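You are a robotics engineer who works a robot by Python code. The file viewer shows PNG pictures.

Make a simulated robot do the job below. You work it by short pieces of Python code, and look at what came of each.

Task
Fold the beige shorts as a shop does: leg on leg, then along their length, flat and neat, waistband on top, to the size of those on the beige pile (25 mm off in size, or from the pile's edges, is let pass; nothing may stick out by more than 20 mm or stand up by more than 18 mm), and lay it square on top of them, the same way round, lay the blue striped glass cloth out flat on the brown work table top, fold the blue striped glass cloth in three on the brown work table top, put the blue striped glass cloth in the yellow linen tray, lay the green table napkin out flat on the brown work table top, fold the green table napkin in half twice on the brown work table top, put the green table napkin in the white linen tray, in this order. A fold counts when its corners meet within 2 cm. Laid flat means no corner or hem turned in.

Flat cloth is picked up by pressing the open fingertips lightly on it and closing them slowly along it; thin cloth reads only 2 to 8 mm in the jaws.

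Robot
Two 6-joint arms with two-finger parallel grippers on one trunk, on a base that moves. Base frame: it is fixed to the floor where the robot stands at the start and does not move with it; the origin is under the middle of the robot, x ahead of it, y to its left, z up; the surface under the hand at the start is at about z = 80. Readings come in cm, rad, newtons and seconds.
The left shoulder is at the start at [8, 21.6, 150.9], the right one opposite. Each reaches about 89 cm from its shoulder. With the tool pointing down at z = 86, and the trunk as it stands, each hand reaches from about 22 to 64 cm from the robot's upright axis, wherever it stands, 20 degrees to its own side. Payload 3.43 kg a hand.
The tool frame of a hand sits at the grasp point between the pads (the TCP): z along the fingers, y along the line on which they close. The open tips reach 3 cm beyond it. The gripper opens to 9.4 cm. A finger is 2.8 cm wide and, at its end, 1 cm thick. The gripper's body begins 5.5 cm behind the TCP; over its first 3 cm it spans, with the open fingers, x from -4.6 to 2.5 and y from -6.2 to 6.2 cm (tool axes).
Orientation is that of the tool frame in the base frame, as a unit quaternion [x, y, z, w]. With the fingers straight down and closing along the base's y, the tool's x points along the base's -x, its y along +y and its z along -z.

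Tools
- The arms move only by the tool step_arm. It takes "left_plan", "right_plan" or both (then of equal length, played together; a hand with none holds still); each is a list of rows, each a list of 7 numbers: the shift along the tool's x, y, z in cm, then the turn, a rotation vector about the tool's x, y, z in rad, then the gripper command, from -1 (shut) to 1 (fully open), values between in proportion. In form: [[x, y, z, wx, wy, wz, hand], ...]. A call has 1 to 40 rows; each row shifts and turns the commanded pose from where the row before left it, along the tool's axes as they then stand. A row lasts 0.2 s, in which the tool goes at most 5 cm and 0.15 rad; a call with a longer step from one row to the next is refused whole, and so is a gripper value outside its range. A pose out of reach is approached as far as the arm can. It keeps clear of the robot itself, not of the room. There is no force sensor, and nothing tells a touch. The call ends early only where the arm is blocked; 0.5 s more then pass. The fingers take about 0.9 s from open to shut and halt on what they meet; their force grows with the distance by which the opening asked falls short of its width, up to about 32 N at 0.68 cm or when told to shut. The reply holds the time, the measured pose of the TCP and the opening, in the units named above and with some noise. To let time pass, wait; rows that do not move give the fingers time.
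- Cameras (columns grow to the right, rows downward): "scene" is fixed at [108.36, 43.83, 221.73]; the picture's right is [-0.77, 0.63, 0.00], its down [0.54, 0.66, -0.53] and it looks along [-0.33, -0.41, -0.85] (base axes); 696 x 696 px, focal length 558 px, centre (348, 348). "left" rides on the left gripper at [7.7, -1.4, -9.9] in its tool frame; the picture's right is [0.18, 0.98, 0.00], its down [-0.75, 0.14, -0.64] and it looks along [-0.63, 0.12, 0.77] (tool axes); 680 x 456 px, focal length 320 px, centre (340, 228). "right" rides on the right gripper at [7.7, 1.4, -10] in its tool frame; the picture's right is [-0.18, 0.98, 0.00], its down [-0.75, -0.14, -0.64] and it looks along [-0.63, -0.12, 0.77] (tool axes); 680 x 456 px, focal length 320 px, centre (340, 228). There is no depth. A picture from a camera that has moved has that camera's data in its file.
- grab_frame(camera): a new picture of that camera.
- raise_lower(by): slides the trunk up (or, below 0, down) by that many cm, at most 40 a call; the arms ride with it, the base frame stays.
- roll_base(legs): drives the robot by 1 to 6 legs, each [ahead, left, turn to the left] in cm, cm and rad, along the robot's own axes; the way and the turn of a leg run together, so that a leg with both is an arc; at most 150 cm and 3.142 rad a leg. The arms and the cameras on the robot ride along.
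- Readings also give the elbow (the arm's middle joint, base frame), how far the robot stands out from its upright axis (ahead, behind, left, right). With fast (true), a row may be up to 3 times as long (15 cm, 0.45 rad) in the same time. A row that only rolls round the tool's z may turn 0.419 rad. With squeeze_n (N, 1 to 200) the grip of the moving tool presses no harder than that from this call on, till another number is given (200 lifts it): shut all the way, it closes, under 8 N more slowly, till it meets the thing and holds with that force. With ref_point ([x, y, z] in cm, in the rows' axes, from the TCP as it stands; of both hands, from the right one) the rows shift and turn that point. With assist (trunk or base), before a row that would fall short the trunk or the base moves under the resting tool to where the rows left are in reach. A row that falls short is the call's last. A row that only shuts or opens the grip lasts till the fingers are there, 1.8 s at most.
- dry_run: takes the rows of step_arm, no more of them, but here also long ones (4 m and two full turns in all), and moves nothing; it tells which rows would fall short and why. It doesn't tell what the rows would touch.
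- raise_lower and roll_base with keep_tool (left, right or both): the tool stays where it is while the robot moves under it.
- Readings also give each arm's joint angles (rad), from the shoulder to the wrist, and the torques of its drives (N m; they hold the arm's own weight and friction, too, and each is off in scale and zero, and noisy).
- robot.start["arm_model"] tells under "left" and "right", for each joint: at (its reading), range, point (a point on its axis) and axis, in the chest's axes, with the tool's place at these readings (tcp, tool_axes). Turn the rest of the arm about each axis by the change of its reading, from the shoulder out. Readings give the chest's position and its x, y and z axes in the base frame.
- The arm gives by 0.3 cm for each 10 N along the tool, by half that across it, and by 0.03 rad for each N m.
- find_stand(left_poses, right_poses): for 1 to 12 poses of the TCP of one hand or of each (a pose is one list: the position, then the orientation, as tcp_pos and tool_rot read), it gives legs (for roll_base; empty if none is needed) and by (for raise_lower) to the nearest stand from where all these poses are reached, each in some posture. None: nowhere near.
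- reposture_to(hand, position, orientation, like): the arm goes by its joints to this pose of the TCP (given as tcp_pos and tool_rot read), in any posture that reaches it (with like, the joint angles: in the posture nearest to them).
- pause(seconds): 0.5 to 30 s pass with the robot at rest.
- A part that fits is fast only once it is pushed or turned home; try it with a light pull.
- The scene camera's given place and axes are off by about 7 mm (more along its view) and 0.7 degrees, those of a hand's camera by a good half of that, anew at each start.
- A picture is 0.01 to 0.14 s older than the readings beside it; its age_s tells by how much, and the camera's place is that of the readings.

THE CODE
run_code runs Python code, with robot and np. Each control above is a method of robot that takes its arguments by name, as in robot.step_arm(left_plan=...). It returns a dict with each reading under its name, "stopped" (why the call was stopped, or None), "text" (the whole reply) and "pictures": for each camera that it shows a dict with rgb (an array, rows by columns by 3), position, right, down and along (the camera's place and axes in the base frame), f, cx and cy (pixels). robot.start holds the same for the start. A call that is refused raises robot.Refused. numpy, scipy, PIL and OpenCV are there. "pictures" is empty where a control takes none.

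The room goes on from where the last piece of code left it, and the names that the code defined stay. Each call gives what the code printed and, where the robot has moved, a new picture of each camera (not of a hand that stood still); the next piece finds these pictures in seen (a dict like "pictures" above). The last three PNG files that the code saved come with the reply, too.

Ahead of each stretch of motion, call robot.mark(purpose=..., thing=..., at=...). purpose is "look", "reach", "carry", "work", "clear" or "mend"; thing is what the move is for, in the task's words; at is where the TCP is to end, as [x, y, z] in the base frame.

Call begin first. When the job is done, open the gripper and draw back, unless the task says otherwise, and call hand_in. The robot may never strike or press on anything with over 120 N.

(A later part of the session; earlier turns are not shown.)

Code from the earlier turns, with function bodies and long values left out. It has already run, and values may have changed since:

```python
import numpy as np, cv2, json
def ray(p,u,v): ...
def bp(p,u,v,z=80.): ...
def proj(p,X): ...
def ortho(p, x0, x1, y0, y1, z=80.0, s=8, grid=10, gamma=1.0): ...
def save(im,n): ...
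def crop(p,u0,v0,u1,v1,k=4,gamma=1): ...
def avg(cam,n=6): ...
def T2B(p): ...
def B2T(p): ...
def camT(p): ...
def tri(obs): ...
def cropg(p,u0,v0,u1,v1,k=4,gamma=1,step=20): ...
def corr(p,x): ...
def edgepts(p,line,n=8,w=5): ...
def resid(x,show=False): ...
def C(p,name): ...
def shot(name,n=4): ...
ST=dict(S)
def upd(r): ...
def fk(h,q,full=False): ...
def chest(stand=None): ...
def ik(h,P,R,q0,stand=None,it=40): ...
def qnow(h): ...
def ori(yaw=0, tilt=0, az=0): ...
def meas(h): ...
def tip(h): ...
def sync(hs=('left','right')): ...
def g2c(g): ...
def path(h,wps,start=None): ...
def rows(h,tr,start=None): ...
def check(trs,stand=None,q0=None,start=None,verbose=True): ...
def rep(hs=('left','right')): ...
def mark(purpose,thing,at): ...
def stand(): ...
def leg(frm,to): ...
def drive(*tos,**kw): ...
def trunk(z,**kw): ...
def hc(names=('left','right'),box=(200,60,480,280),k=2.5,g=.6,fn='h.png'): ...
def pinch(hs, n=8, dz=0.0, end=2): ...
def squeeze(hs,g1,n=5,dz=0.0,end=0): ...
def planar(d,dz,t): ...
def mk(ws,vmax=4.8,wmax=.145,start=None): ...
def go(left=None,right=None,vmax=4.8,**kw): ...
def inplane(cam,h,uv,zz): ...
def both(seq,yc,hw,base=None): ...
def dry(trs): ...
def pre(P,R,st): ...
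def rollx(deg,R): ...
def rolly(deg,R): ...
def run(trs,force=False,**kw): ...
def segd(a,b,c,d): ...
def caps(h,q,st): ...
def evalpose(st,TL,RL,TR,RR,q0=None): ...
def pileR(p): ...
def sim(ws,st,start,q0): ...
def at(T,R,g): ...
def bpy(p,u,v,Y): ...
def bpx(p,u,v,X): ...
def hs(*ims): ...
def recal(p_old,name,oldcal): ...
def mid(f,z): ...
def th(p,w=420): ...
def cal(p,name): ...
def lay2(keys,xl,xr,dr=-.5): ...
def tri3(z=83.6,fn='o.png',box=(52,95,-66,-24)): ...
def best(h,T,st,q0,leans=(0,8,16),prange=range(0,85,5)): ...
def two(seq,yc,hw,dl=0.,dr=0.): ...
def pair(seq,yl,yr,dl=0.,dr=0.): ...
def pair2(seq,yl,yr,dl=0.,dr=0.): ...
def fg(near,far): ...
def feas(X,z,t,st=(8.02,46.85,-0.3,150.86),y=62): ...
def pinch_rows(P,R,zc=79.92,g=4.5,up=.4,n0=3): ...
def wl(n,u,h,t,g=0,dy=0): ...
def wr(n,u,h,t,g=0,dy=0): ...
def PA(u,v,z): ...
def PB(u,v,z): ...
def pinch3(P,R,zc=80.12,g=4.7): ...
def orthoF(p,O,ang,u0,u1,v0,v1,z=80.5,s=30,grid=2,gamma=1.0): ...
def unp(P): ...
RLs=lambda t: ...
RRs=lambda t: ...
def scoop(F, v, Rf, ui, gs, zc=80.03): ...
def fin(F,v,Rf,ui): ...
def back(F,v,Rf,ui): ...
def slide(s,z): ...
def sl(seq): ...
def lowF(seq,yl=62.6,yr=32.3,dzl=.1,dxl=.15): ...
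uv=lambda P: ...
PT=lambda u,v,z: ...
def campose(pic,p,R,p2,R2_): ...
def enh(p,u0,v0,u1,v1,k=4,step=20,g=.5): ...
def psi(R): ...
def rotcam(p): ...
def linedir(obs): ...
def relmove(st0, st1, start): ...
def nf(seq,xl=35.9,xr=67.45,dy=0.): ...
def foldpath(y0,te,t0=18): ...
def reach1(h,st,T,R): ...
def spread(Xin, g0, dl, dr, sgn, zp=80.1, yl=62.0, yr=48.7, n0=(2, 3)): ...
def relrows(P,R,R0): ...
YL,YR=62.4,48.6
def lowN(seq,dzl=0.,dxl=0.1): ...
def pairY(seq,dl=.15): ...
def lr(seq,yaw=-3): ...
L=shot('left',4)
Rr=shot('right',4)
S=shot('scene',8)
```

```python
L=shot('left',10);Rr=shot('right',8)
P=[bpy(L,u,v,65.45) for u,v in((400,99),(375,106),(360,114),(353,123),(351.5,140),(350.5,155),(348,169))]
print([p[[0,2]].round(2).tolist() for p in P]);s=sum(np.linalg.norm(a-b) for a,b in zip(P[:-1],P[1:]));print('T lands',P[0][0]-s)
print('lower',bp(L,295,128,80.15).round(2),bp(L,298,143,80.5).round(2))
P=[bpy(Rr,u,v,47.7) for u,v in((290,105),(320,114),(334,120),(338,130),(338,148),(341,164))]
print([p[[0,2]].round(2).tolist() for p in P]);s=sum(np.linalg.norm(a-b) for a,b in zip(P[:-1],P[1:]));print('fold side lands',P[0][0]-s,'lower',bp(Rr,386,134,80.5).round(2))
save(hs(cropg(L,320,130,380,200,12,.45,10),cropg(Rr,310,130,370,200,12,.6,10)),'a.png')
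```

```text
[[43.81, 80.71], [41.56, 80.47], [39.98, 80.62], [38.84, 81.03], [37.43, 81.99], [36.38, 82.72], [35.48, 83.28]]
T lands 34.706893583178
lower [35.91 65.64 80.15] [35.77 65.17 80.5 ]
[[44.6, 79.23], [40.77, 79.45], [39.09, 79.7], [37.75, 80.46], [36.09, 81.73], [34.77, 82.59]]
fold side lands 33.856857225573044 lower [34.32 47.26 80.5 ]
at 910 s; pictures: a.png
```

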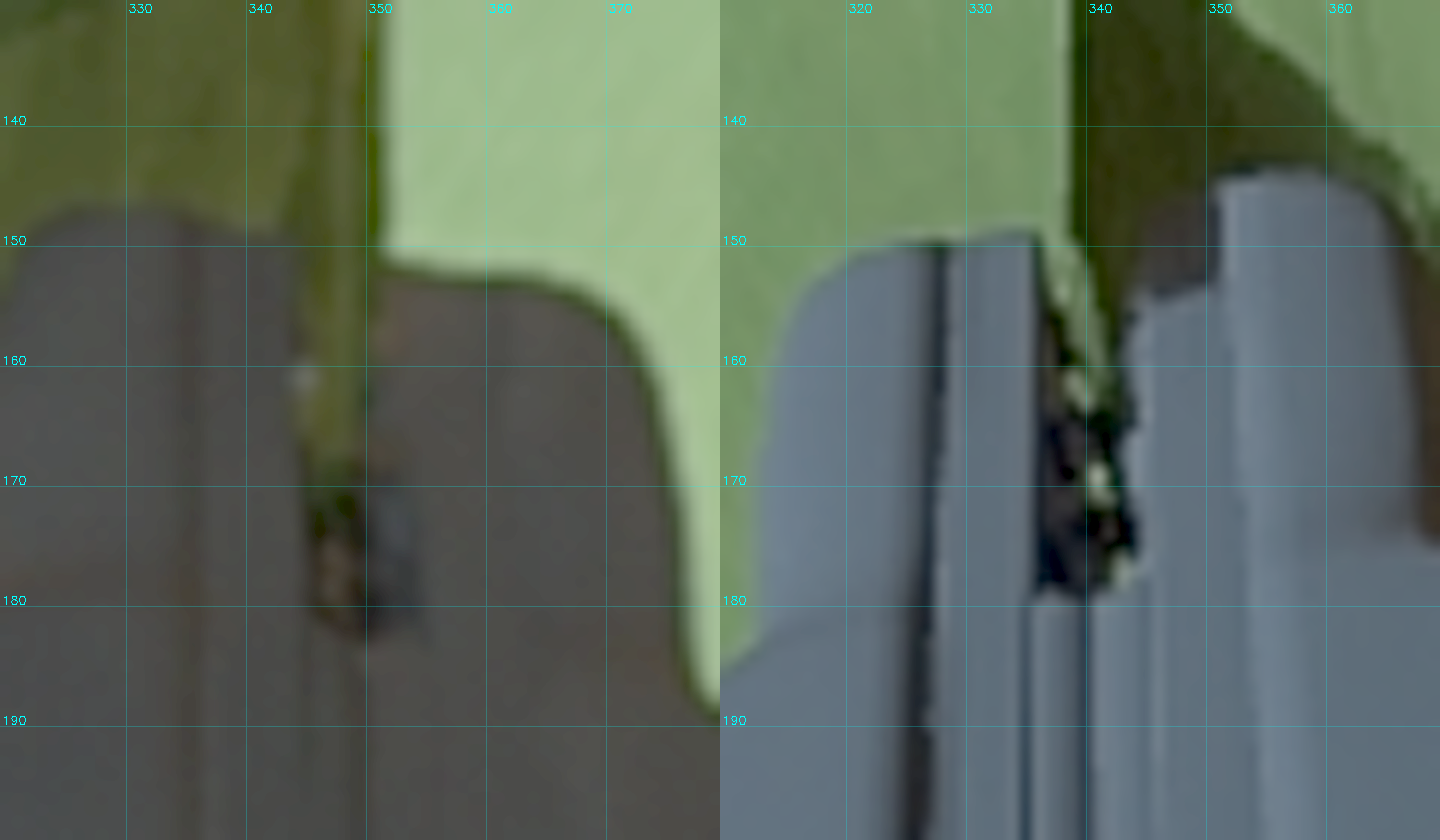

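```python
mark('clear','green table napkin',[38,63,93])
w=lr([(2,.3,81.9,52,.5),(3,.3,82.3,52,1.7),(1,.2,82.3,52,1.7),(4,-2.6,82.3,52,1.7),(2,-3.4,84.2,46,2.2)])
w['left']+=[(8,[39.5,63.0,90],ori(-93,0,0),3.)];w['right']+=[(8,[38.8,49.4,90],ori(87,0,0),3.)]
go(**w)
upd(robot.pause(seconds=1.5))
L=shot('left',6);Rr=shot('right',6);S=shot('scene',8)
save(hs(ortho(L,31,56,56,70,80.4,32,1,.55),ortho(Rr,31,56,43,57,80.4,32,1,.7)),'b.png')
save(ortho(S,28,58,42,70,80.5,28,2,.8),'a.png')
```

```text
left n 20 OK err 0.001 marg 0.18@19 elbowz 104 dq 0.17 |q6|min 0.64 q4min 1.38 step 1.7 turn 0.118 [-0.28  0.45  1.38  0.   -1.83 -1.34]
right n 20 OK err 0.001 marg 0.18@19 elbowz 104 dq 0.15 |q6|min 0.77 q4min 1.39 step 1.8 turn 0.118 [-0.31  0.44  1.39 -0.   -1.83 -1.21]
  left tip [39.62 62.87 89.93] d [ 0.12 -0.12 -0.07] drot 0.007 gap 2.95 t 914.3
  right tip [39.13 49.52 90.  ] d [0.33 0.14 0.  ] drot 0.006 gap 3.03 t 914.3
at 916 s; pictures: scene, right, left, b.png, a.png
```

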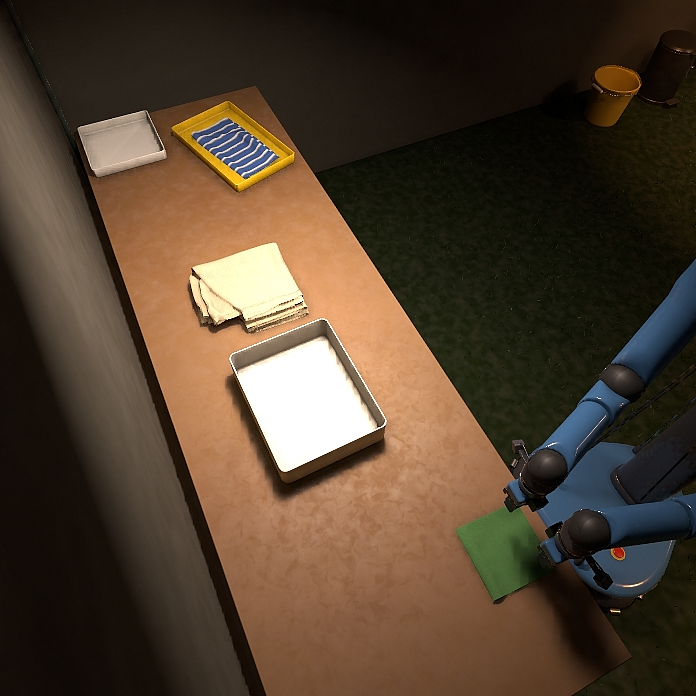

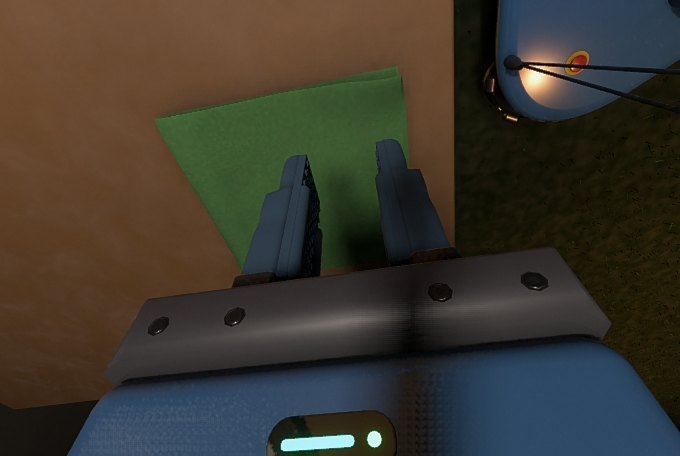

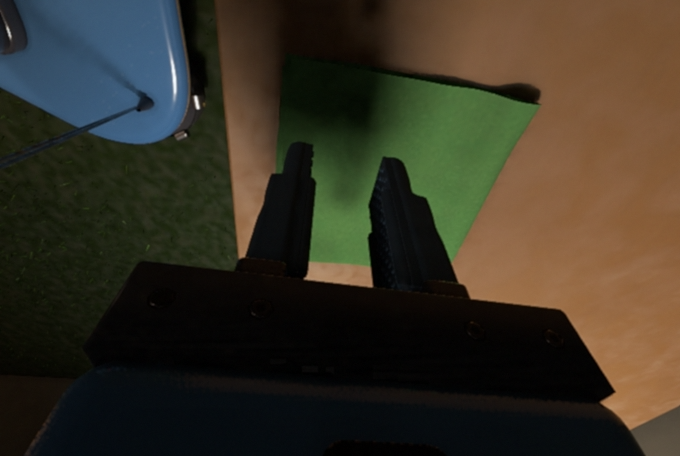

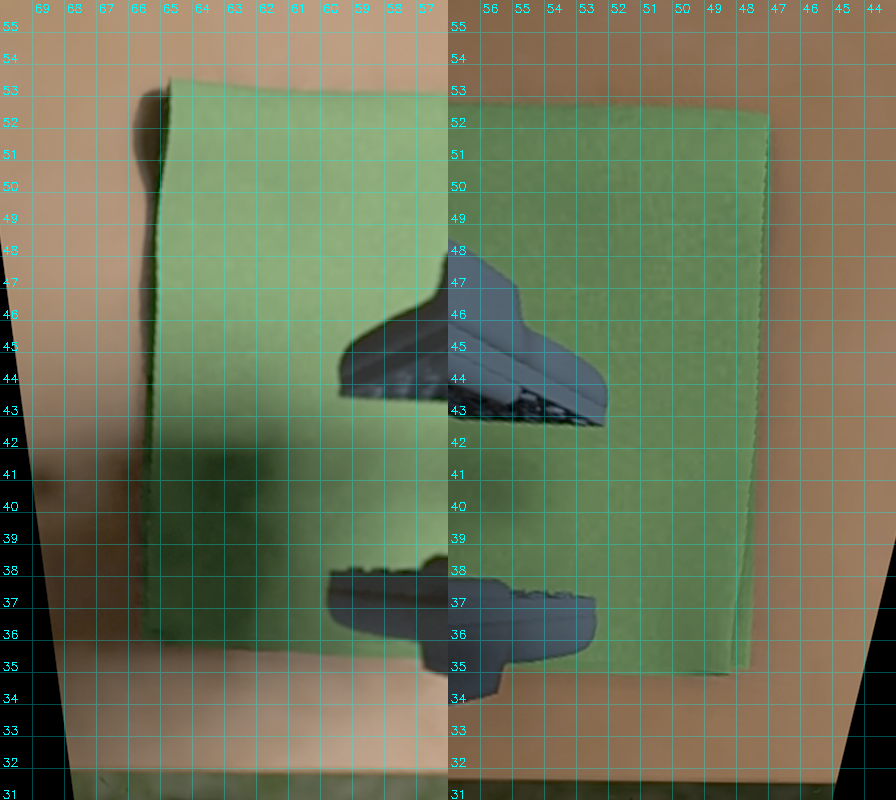

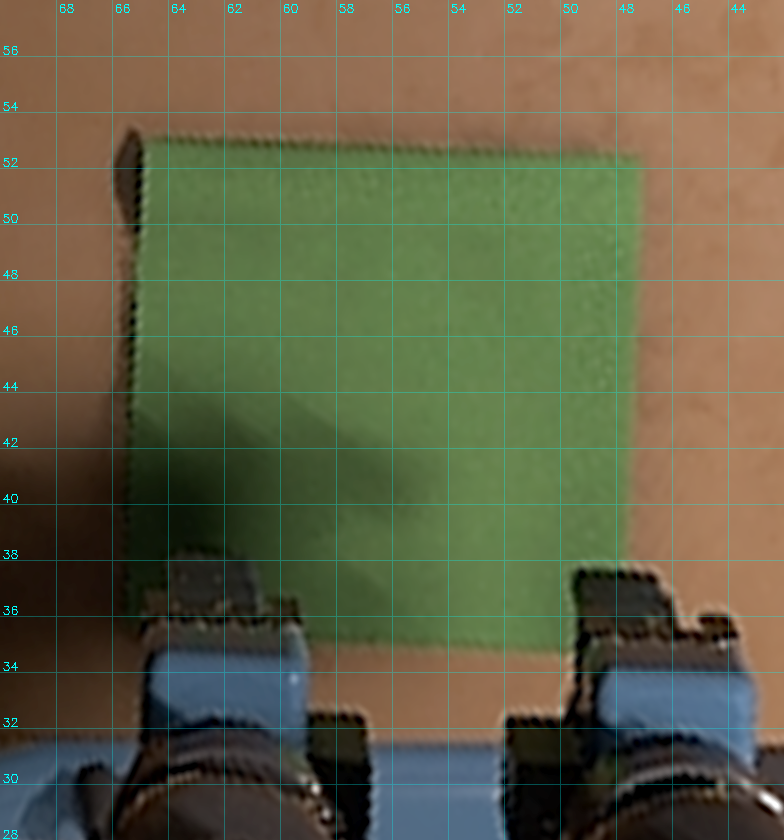

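```python
L=shot('left',20)
o=ortho(L,33,41,60,68,80.4,110,0,1.).astype(float)
g=o[...,1]/(o[...,0]+o[...,1]+o[...,2]+1)
lum=o[...,1];loc=lum/(cv2.GaussianBlur(lum,(0,0),60)+1)
a=np.clip((loc-.6)/.8,0,1)*255
im=ortho(L,33,41,60,68,80.4,110,1,.4)
save(np.hstack([im,np.dstack([a]*3).astype(np.uint8)]),'a.png')
```

```text
at 916 s; pictures: a.png
```

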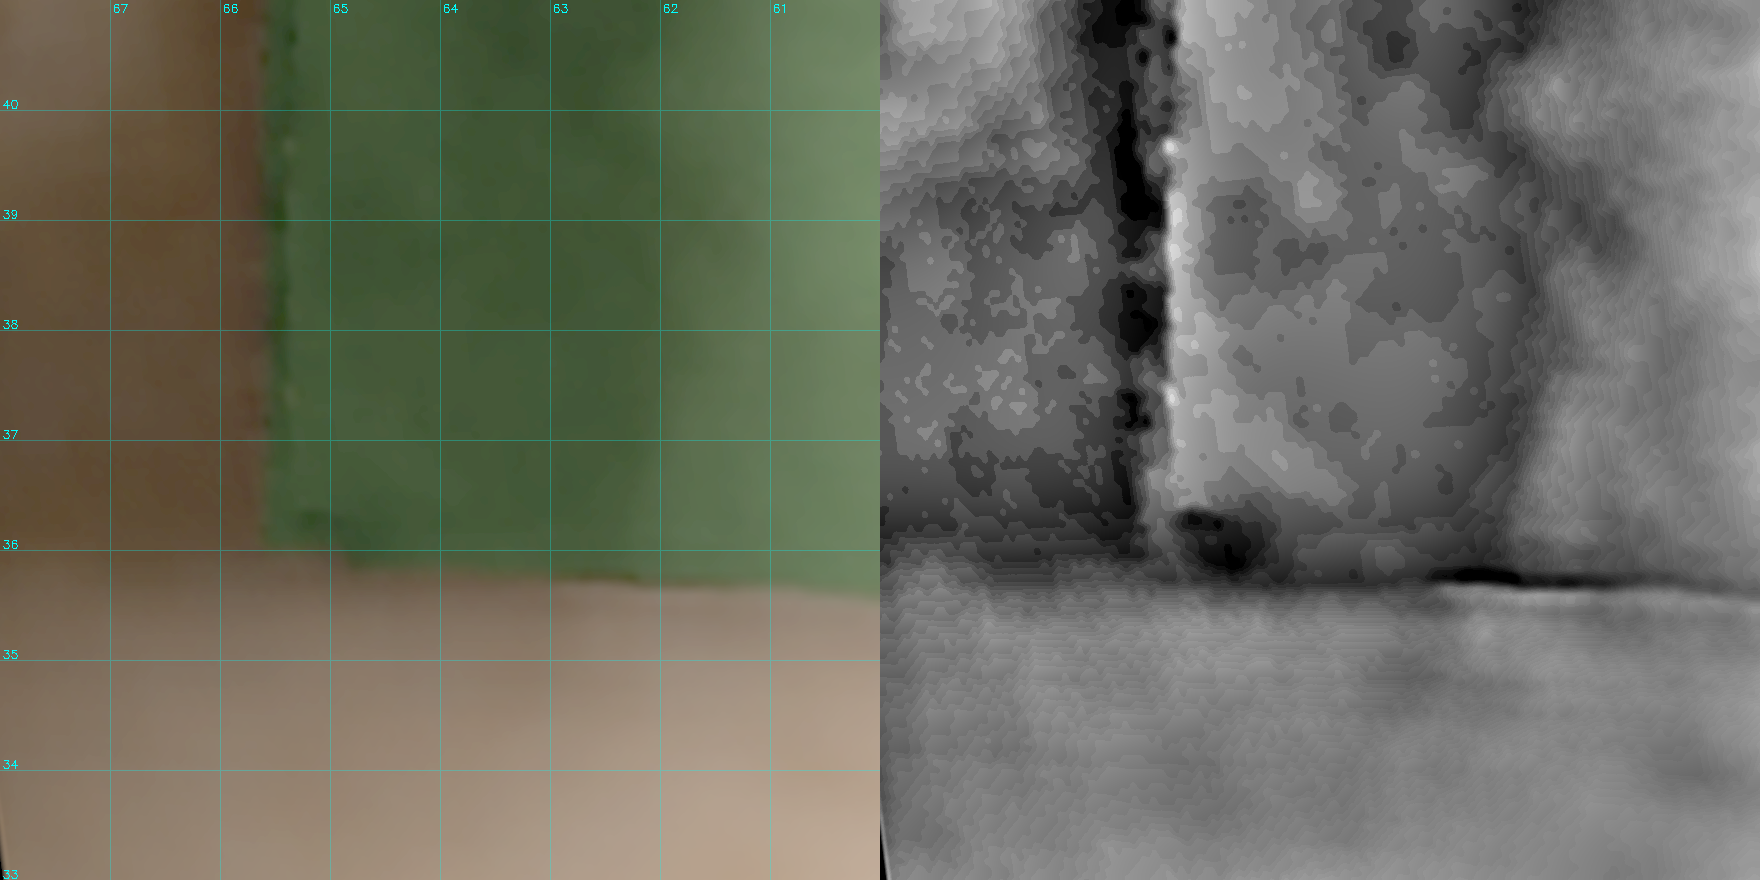

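```python
print({k:v for k,v in ST.items() if 'out' in k.lower() or 'stands' in k.lower()})
def pose2(u,z,t,az,yc=-130.2,hw=6.9):
    a=np.radians(az);eu=np.array([np.cos(a),np.sin(a),0]);ev=np.array([-np.sin(a),np.cos(a),0]);c=np.array([90.2,yc,0])+u*eu+[0,0,z]
    return c+hw*ev,ori(-90+az,t,az),c-hw*ev,ori(90+az,t,az)
def score(st,az,poses):
    s_=(st[0],st[1],np.radians(st[2]),st[3]);out=[];q={'left':np.array([0,.9,.8,0,-.5,-1.4]),'right':np.array([0,.9,.8,0,-.5,-1.4])};elz=200
    for u,z,t in poses:
        TL,RL_,TR,RR_=pose2(u,z,t,az);m_=9
        for h,T,R in(('left',TL,RL_),('right',TR,RR_)):
            q[h],e_,m,el=ik(h,T-3*R[:,2],R,q[h],s_);m_=min(m_,min(m,q[h][2]-.3)-100*e_);elz=min(elz,el[2])
        out.append(m_)
    return out,elz
poses=[(-8.2,82.4,40),(-5.7,81.9,42),(-1.5,87.5,55),(4,93,68),(8,95.5,75)]
res_=[]
import time;t0=time.time()
for X in(8,10):
  for Y in(-105,-109,-113):
    if np.hypot(35-X,-143-Y)<39.9: continue
    for yaw in(-17,-11,-5):
      for tz in(112,118):
        o,ez=score((X,Y,yaw,tz),-4,poses);res_.append((round(min(o),2),X,Y,yaw,tz,np.round(o,2).tolist(),round(ez)))
for r in sorted(res_,reverse=True)[:14]: print(r)
print(time.time()-t0)
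```

```text
{'stands out': [61.8, 39.9, 36.3, 38.1], "left joints allow a turn about the tool's z of": [1.571, -4.189], "right joints allow a turn about the tool's z of": [4.189, -1.745], 'left hand out of reach, approached as far as the arm can': 'row 1'}
(np.float64(0.51), 10, -109, -11, 118, [0.58, 0.75, 0.87, 0.65, 0.51], 90)
(np.float64(0.51), 10, -109, -11, 112, [0.51, 0.61, 0.77, 0.77, 0.56], 85)
(np.float64(0.47), 8, -113, -11, 112, [0.47, 0.62, 0.79, 0.79, 0.58], 86)
(np.float64(0.46), 8, -109, -11, 112, [0.47, 0.66, 0.82, 0.62, 0.46], 87)
(np.float64(0.43), 8, -113, -11, 118, [0.64, 0.76, 0.89, 0.67, 0.43], 91)
(np.float64(0.41), 10, -105, -11, 112, [0.53, 0.64, 0.81, 0.58, 0.41], 86)
(np.float64(0.41), 10, -105, -17, 118, [0.59, 0.73, 0.85, 0.63, 0.41], 91)
(np.float64(0.41), 8, -113, -5, 112, [0.51, 0.61, 0.8, 0.58, 0.41], 85)
(np.float64(0.4), 10, -105, -17, 112, [0.4, 0.59, 0.75, 0.74, 0.49], 87)
(np.float64(0.39), 10, -109, -17, 112, [0.39, 0.55, 0.72, 0.77, 0.53], 86)
(np.float64(0.38), 10, -109, -5, 112, [0.46, 0.58, 0.76, 0.66, 0.38], 84)
(np.float64(0.38), 10, -109, -17, 118, [0.56, 0.69, 0.85, 0.67, 0.38], 90)
(np.float64(0.38), 8, -113, -17, 112, [0.44, 0.57, 0.74, 0.61, 0.38], 85)
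(np.float64(0.36), 8, -109, -17, 112, [0.46, 0.6, 0.76, 0.6, 0.36], 87)
1.3866324424743652
at 916 s; pictures: none, as the robot has not moved
```

```python
mark('carry','green table napkin',[33.8,63,83.3])
def sl4(seq):
    W={'left':[],'right':[]}
    for n,s,z in seq:
        yaw=-2.7*(1-s)
        W['left'].append((n,[41.95+(33.7-41.95)*s,63.05,z],ori(-90+yaw,0,0),3.));W['right'].append((n,[41.25+(33.65-41.25)*s,49.4,z],ori(90+yaw,0,0),3.))
    return W
go(**sl4([(4,0,82.6),(3,0,80.36),(1,0,80.3),(4,.22,80.3)]))
L=shot('left',6);Rr=shot('right',6)
save(hs(ortho(L,29,54,56,70,80.4,32,1,.55),ortho(Rr,29,54,43,57,80.4,32,1,.7)),'b.png')
```

```text
left n 12 OK err 0.001 marg 0.22@0 elbowz 109 dq 0.13 |q6|min 1.46 q4min 0.92 step 2.6 turn 0.003 [-0.28  0.47  1.03  0.   -1.51 -1.33]
right n 12 OK err 0.001 marg 0.21@0 elbowz 109 dq 0.12 |q6|min 1.47 q4min 0.94 step 2.6 turn 0.003 [-0.31  0.47  1.04 -0.   -1.51 -1.23]
  left tip [40.33 63.04 80.39] d [ 0.2  -0.    0.09] drot 0.002 gap 2.95 t 918.6
  right tip [39.84 49.25 80.34] d [ 0.26 -0.15  0.04] drot 0.005 gap 3.03 t 918.6
at 919 s; pictures: scene, right, left, b.png
```

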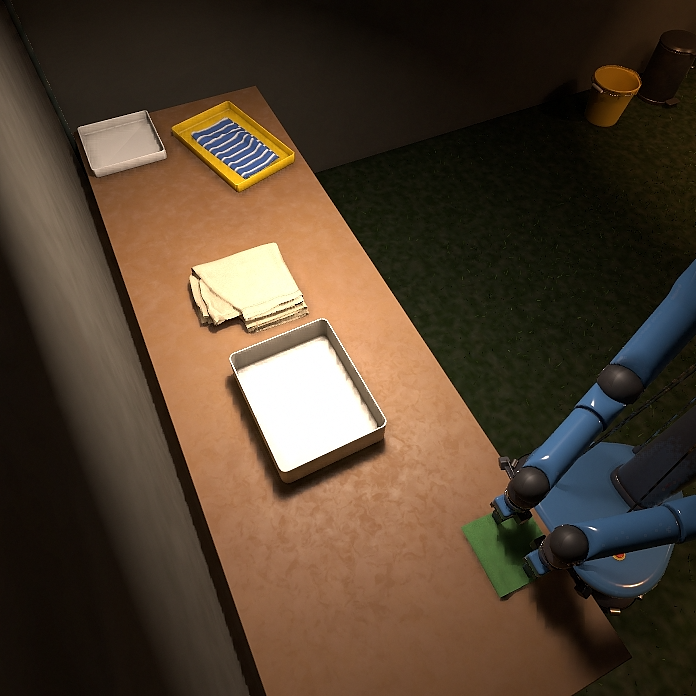

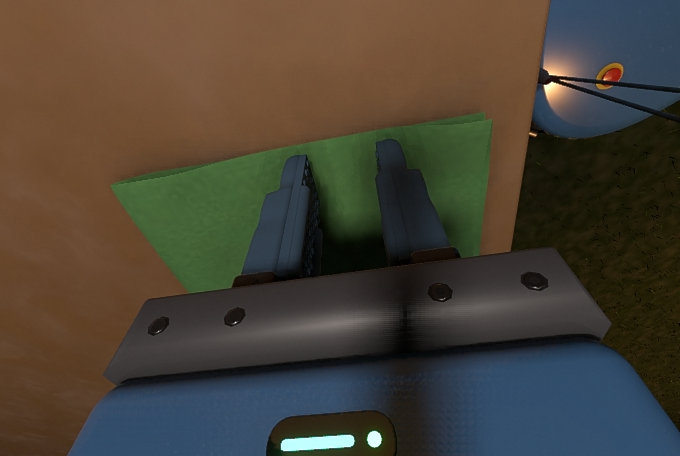

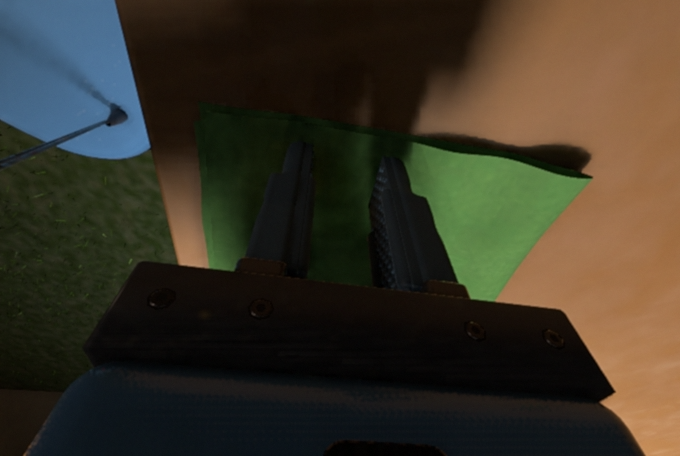

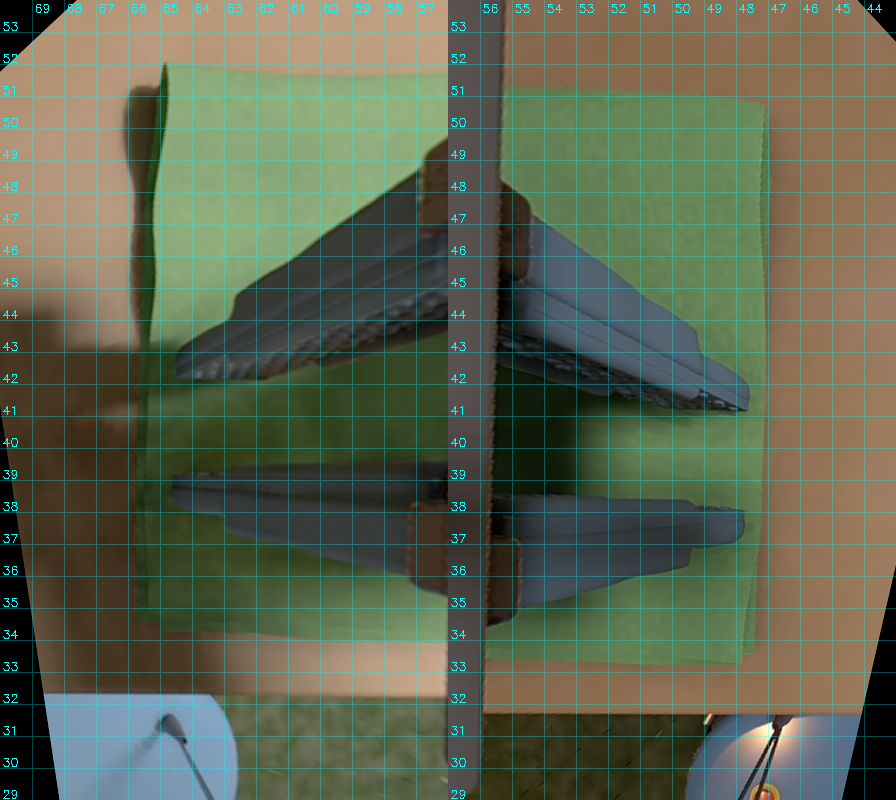

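```python
go(**sl4([(8,.985,80.3),(1,.985,80.36),(3,.985,83.5)]))
YL,YR=63.1,49.35
mark('reach','green table napkin',[23.5,63.1,78.9])
go(**pair([(4,27,85,14,4),(5,23.5,81.5,52,5.5),(6,26.2,78.8,88,7)],YL,YR))
S=shot('scene',4);L=shot('left',6);Rr=shot('right',6)
save(hs(cropg(L,240,50,440,280,4,.55),cropg(Rr,240,50,440,280,4,.7)),'b.png')
save(ortho(S,22,52,42,70,80.5,28,2,.8),'a.png')
```

```text
left n 12 OK err 0.001 marg 0.30@11 elbowz 106 dq 0.06 |q6|min 1.51 q4min 1.05 step 1.5 turn 0.006 [-0.32  0.27  1.44  0.   -1.71 -1.25]
right n 12 OK err 0.001 marg 0.30@11 elbowz 106 dq 0.05 |q6|min 1.51 q4min 1.06 step 1.5 turn 0.006 [-0.34  0.28  1.43 -0.   -1.71 -1.23]
  left tip [34.08 63.08 83.53] d [0.26 0.02 0.03] drot 0.005 gap 2.95 t 921.5
  right tip [34.1  49.22 83.31] d [ 0.34 -0.19 -0.19] drot 0.005 gap 3.03 t 921.5
left n 15 OK err 0.001 marg 0.31@0 elbowz 104 dq 0.26 |q6|min 0.80 q4min 1.00 step 2.5 turn 0.140 [-0.87 -0.17  1.   -2.06 -1.05  0.86]
right n 15 OK err 0.001 marg 0.31@0 elbowz 104 dq 0.25 |q6|min 0.84 q4min 0.98 step 2.5 turn 0.140 [-0.91 -0.15  0.98 -2.02 -1.08  0.84]
  left tip [26.26 63.17 78.77] d [ 0.06  0.08 -0.01] drot 0.006 gap 6.97 t 925.0
  right tip [26.4  49.26 78.71] d [ 0.2  -0.1  -0.08] drot 0.006 gap 7.01 t 925.0
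at 925 s; pictures: scene, right, left, b.png, a.png
```

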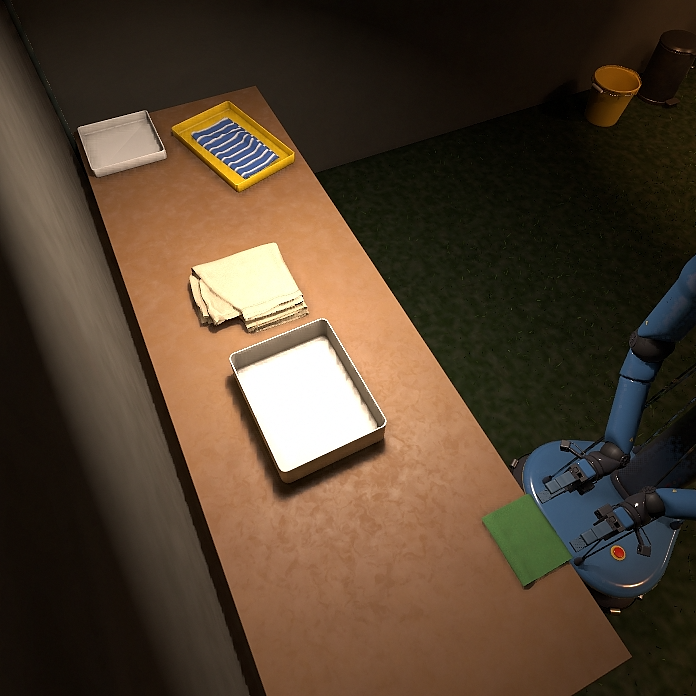

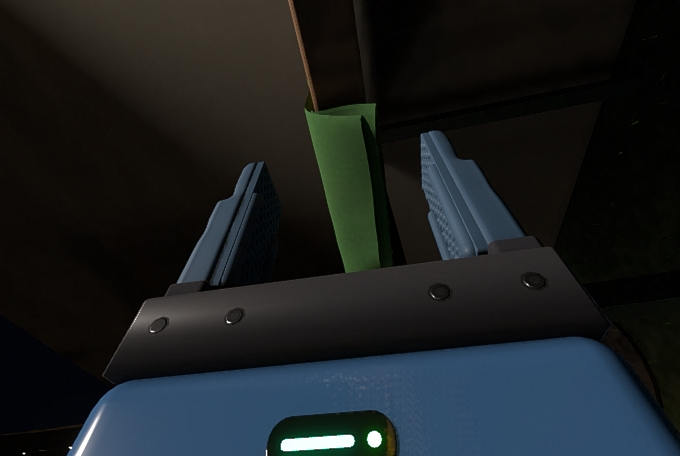

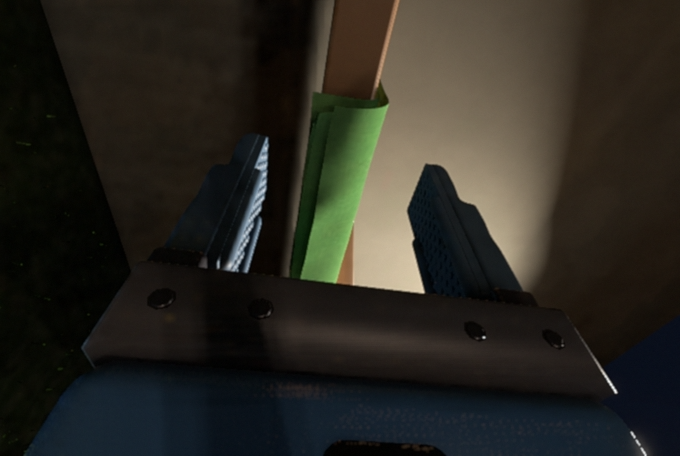

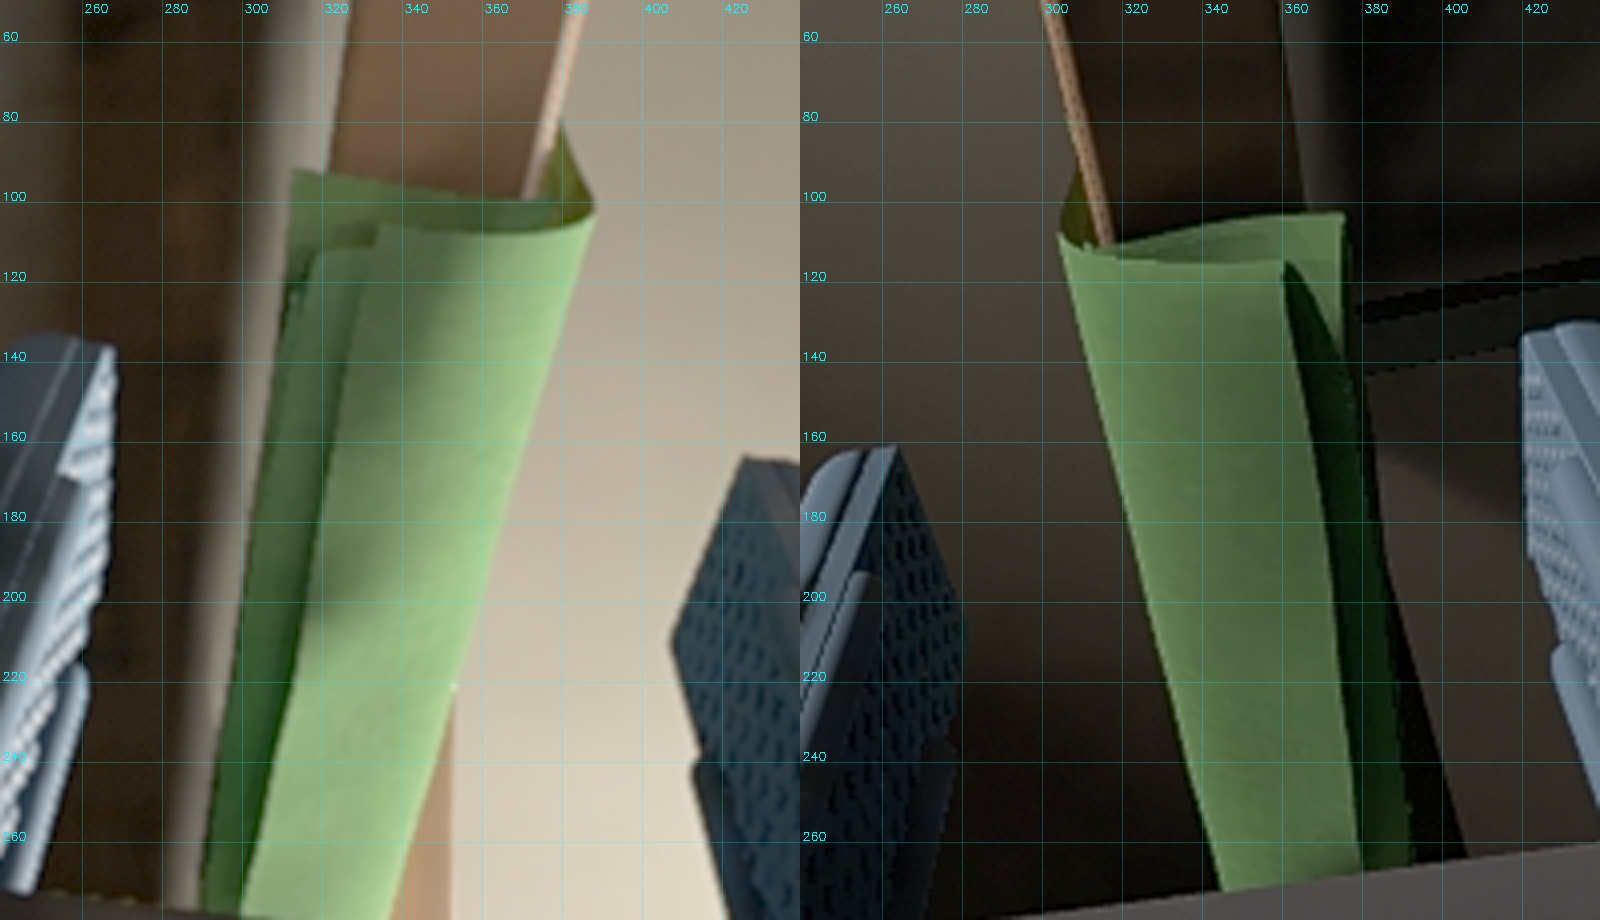

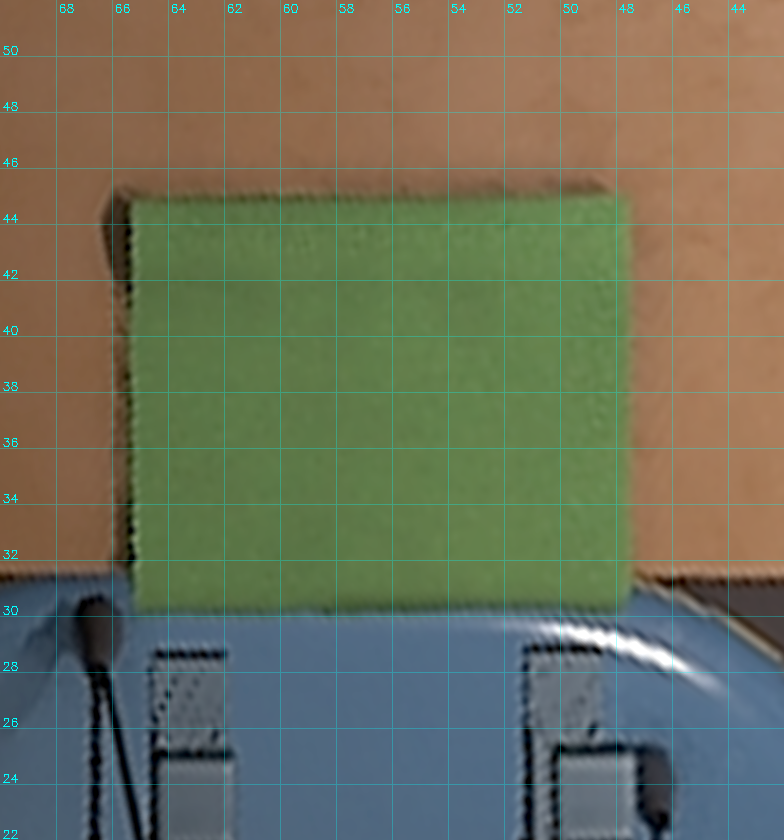

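```python
print('table',bpx(L,322,92,31.5).round(2),bpx(Rr,366,102,31.3).round(2))
for nm,p,pts,b in(('Ltop',L,((333,106),(326,150),(315,210))),('Lbot',L,((312,92),(309,130),(300,200),(290,270)))) and [('Ltop',L,((333,106),(326,150),(315,210)),-.2),('Lbot',L,((312,92),(309,130),(300,200),(290,270)),-.2),('Rtop',Rr,((360,116),(370,190),(379,265)),.25),('Rbot',Rr,((376,103),(380,145),(386,200),(393,260)),.25)]:
    for X in(30.0,31.0): print(nm,X,[(bpx(p,u,v,X)[1:]+[0,b]).round(2).tolist() for u,v in pts])
print(bpy(L,312,92,65.75).round(2),bpy(L,333,106,65.4).round(2),bpy(Rr,376,103,47.4).round(2),bpy(Rr,360,116,47.8).round(2))
```

```text
table [31.5  65.29 77.21] [31.3  47.43 77.  ]
Ltop 30.0 [[65.19, 77.72], [62.73, 77.75], [58.47, 77.71]]
Ltop 31.0 [[64.84, 77.72], [62.23, 77.75], [57.71, 77.71]]
Lbot 30.0 [[65.66, 76.58], [63.69, 76.67], [59.04, 76.68], [52.45, 76.61]]
Lbot 31.0 [[65.34, 76.51], [63.25, 76.61], [58.32, 76.62], [51.33, 76.55]]
Rtop 30.0 [[47.63, 77.73], [52.33, 77.82], [59.16, 78.03]]
Rtop 31.0 [[48.02, 77.7], [53.0, 77.8], [60.24, 78.02]]
Rbot 30.0 [[47.13, 76.82], [49.48, 76.88], [53.3, 76.92], [58.86, 76.94]]
Rbot 31.0 [[47.49, 76.74], [49.98, 76.8], [54.03, 76.84], [59.92, 76.87]]
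[29.72 65.75 76.8 ] [29.4  65.4  77.92] [30.75 47.4  76.51] [30.44 47.8  77.47]
at 925 s; pictures: none, as the robot has not moved
```

```python
def lowN(seq,dzl=-.05,dxl=0.1): return lowF(seq,YL,YR,dzl=dzl,dxl=dxl)
go(**lowN([(2,29,75.4,88,6.6),(3,32.8,75.6,88,6.2),(3,32.9,76.92,88,5.2),(2,32.3,76.95,88,5.2)]))
L=shot('left',6);Rr=shot('right',6)
save(hs(cropg(L,250,70,450,290,4,.5),cropg(Rr,230,70,430,290,4,.55)),'b.png')
```

```text
left n 10 OK err 0.000 marg 0.58@4 elbowz 104 dq 0.07 |q6|min 0.89 q4min 0.85 step 1.9 turn 0.000 [-0.66 -0.07  0.93 -2.24 -0.9   0.93]
right n 10 OK err 0.001 marg 0.63@4 elbowz 104 dq 0.06 |q6|min 0.92 q4min 0.83 step 1.8 turn 0.000 [-0.7  -0.05  0.92 -2.2  -0.92  0.9 ]
  left tip [32.67 63.11 79.48] d [ 0.18  0.01 -0.01] drot 0.003 gap 5.17 t 927.3
  right tip [32.62 49.1  79.34] d [ 0.23 -0.27 -0.19] drot 0.008 gap 5.25 t 927.3
at 927 s; pictures: scene, right, left, b.png
```

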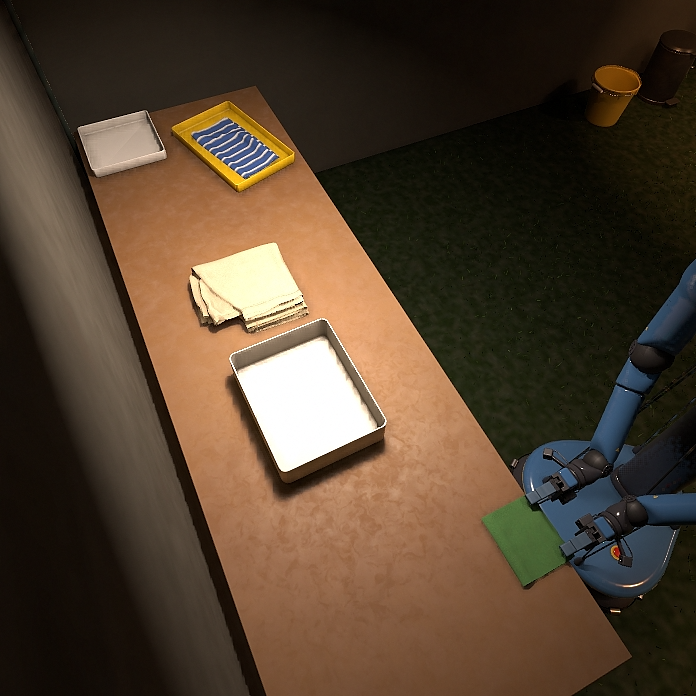

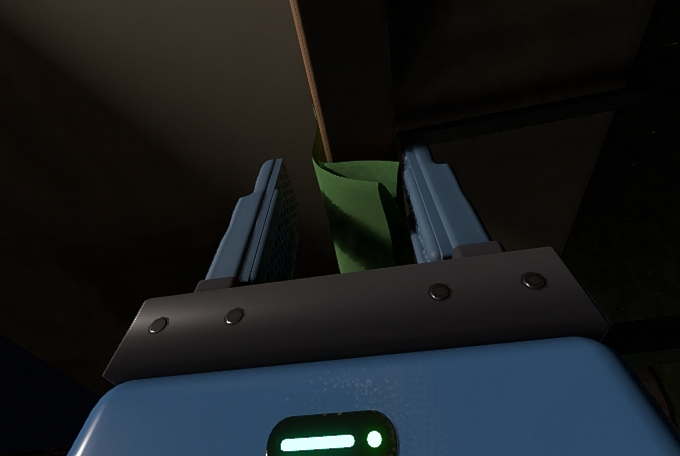

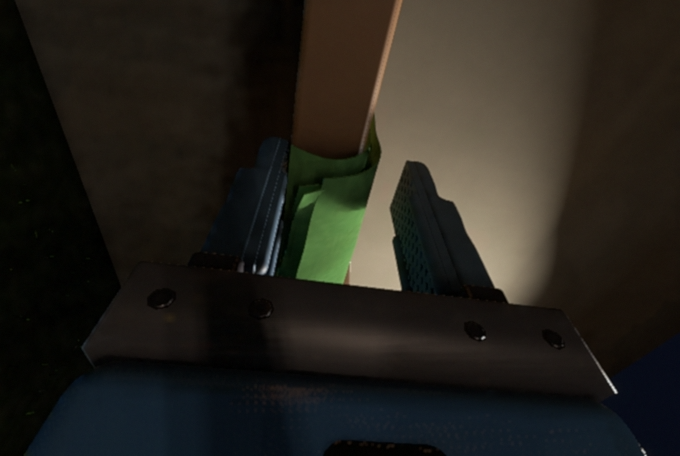

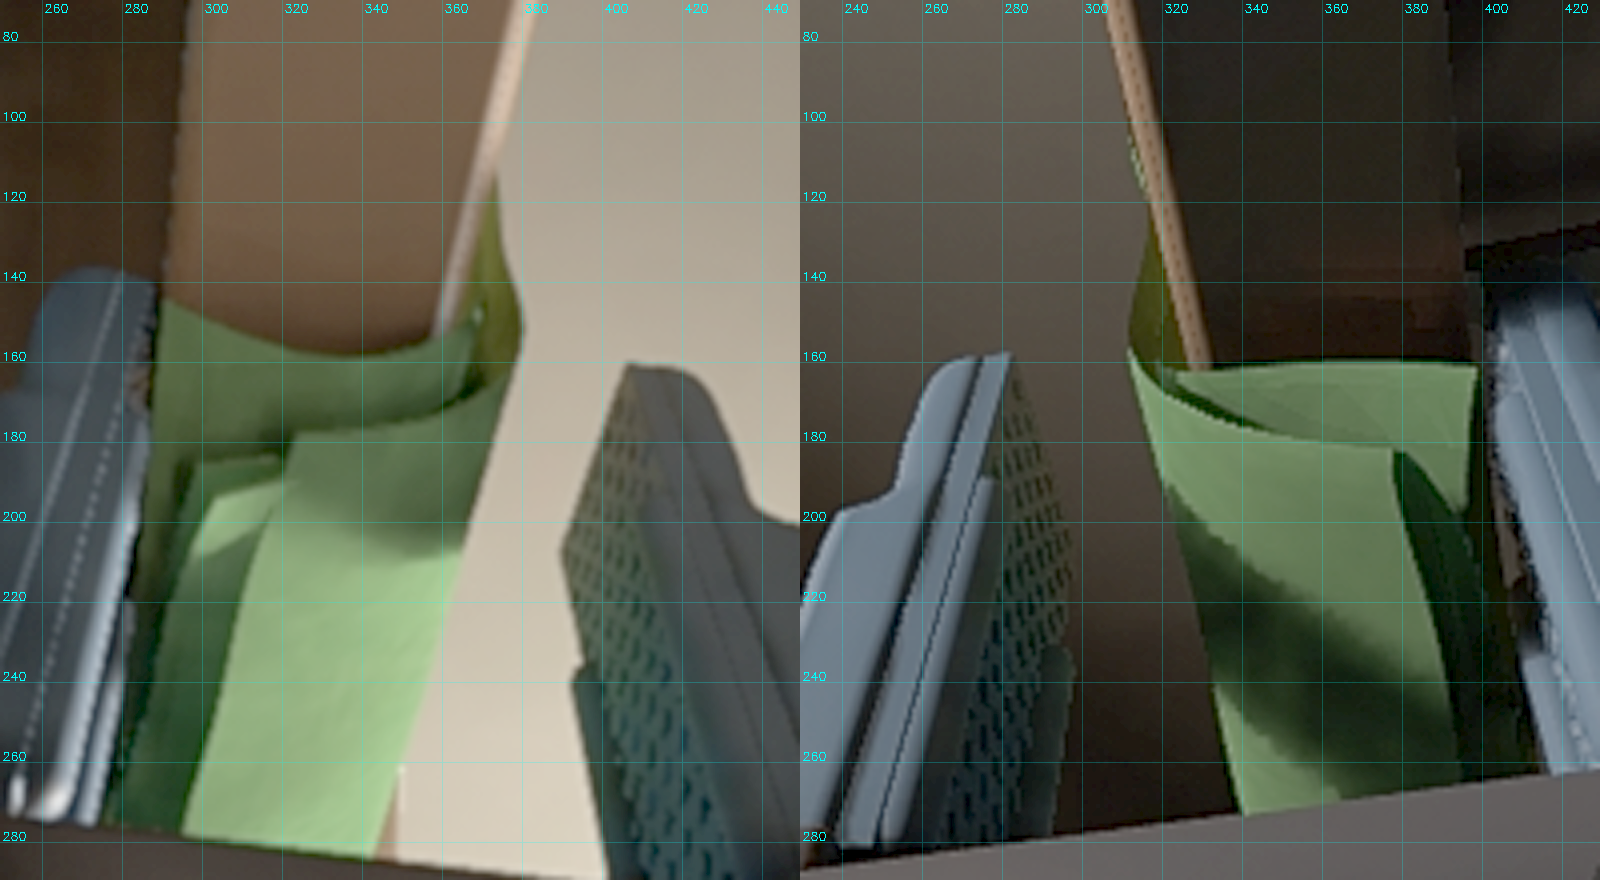

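```python
def lowM(seq): 
    w=lowF(seq,YL,YR+.1,dzl=-.2,dxl=.05);return w
go(**lowM([(2,32.2,77.14,88,5.1),(5,30.8,77.15,88,5.0)]))
L=shot('left',6);Rr=shot('right',6)
save(hs(cropg(L,250,70,450,290,4,.5),cropg(Rr,230,70,430,290,4,.55)),'b.png')
```

```text
left n 7 OK err 0.000 marg 0.62@0 elbowz 104 dq 0.01 |q6|min 0.90 q4min 0.93 step 0.4 turn 0.000 [-0.7  -0.1   0.96 -2.2  -0.93  0.91]
right n 7 OK err 0.000 marg 0.67@0 elbowz 104 dq 0.01 |q6|min 0.92 q4min 0.92 step 0.4 turn 0.000 [-0.75 -0.08  0.95 -2.15 -0.95  0.87]
  left tip [31.12 62.97 79.39] d [ 0.18 -0.12 -0.05] drot 0.005 gap 4.98 t 929.8
  right tip [31.23 49.44 79.5 ] d [ 0.34 -0.03 -0.14] drot 0.007 gap 5.03 t 929.8
at 930 s; pictures: scene, right, left, b.png
```

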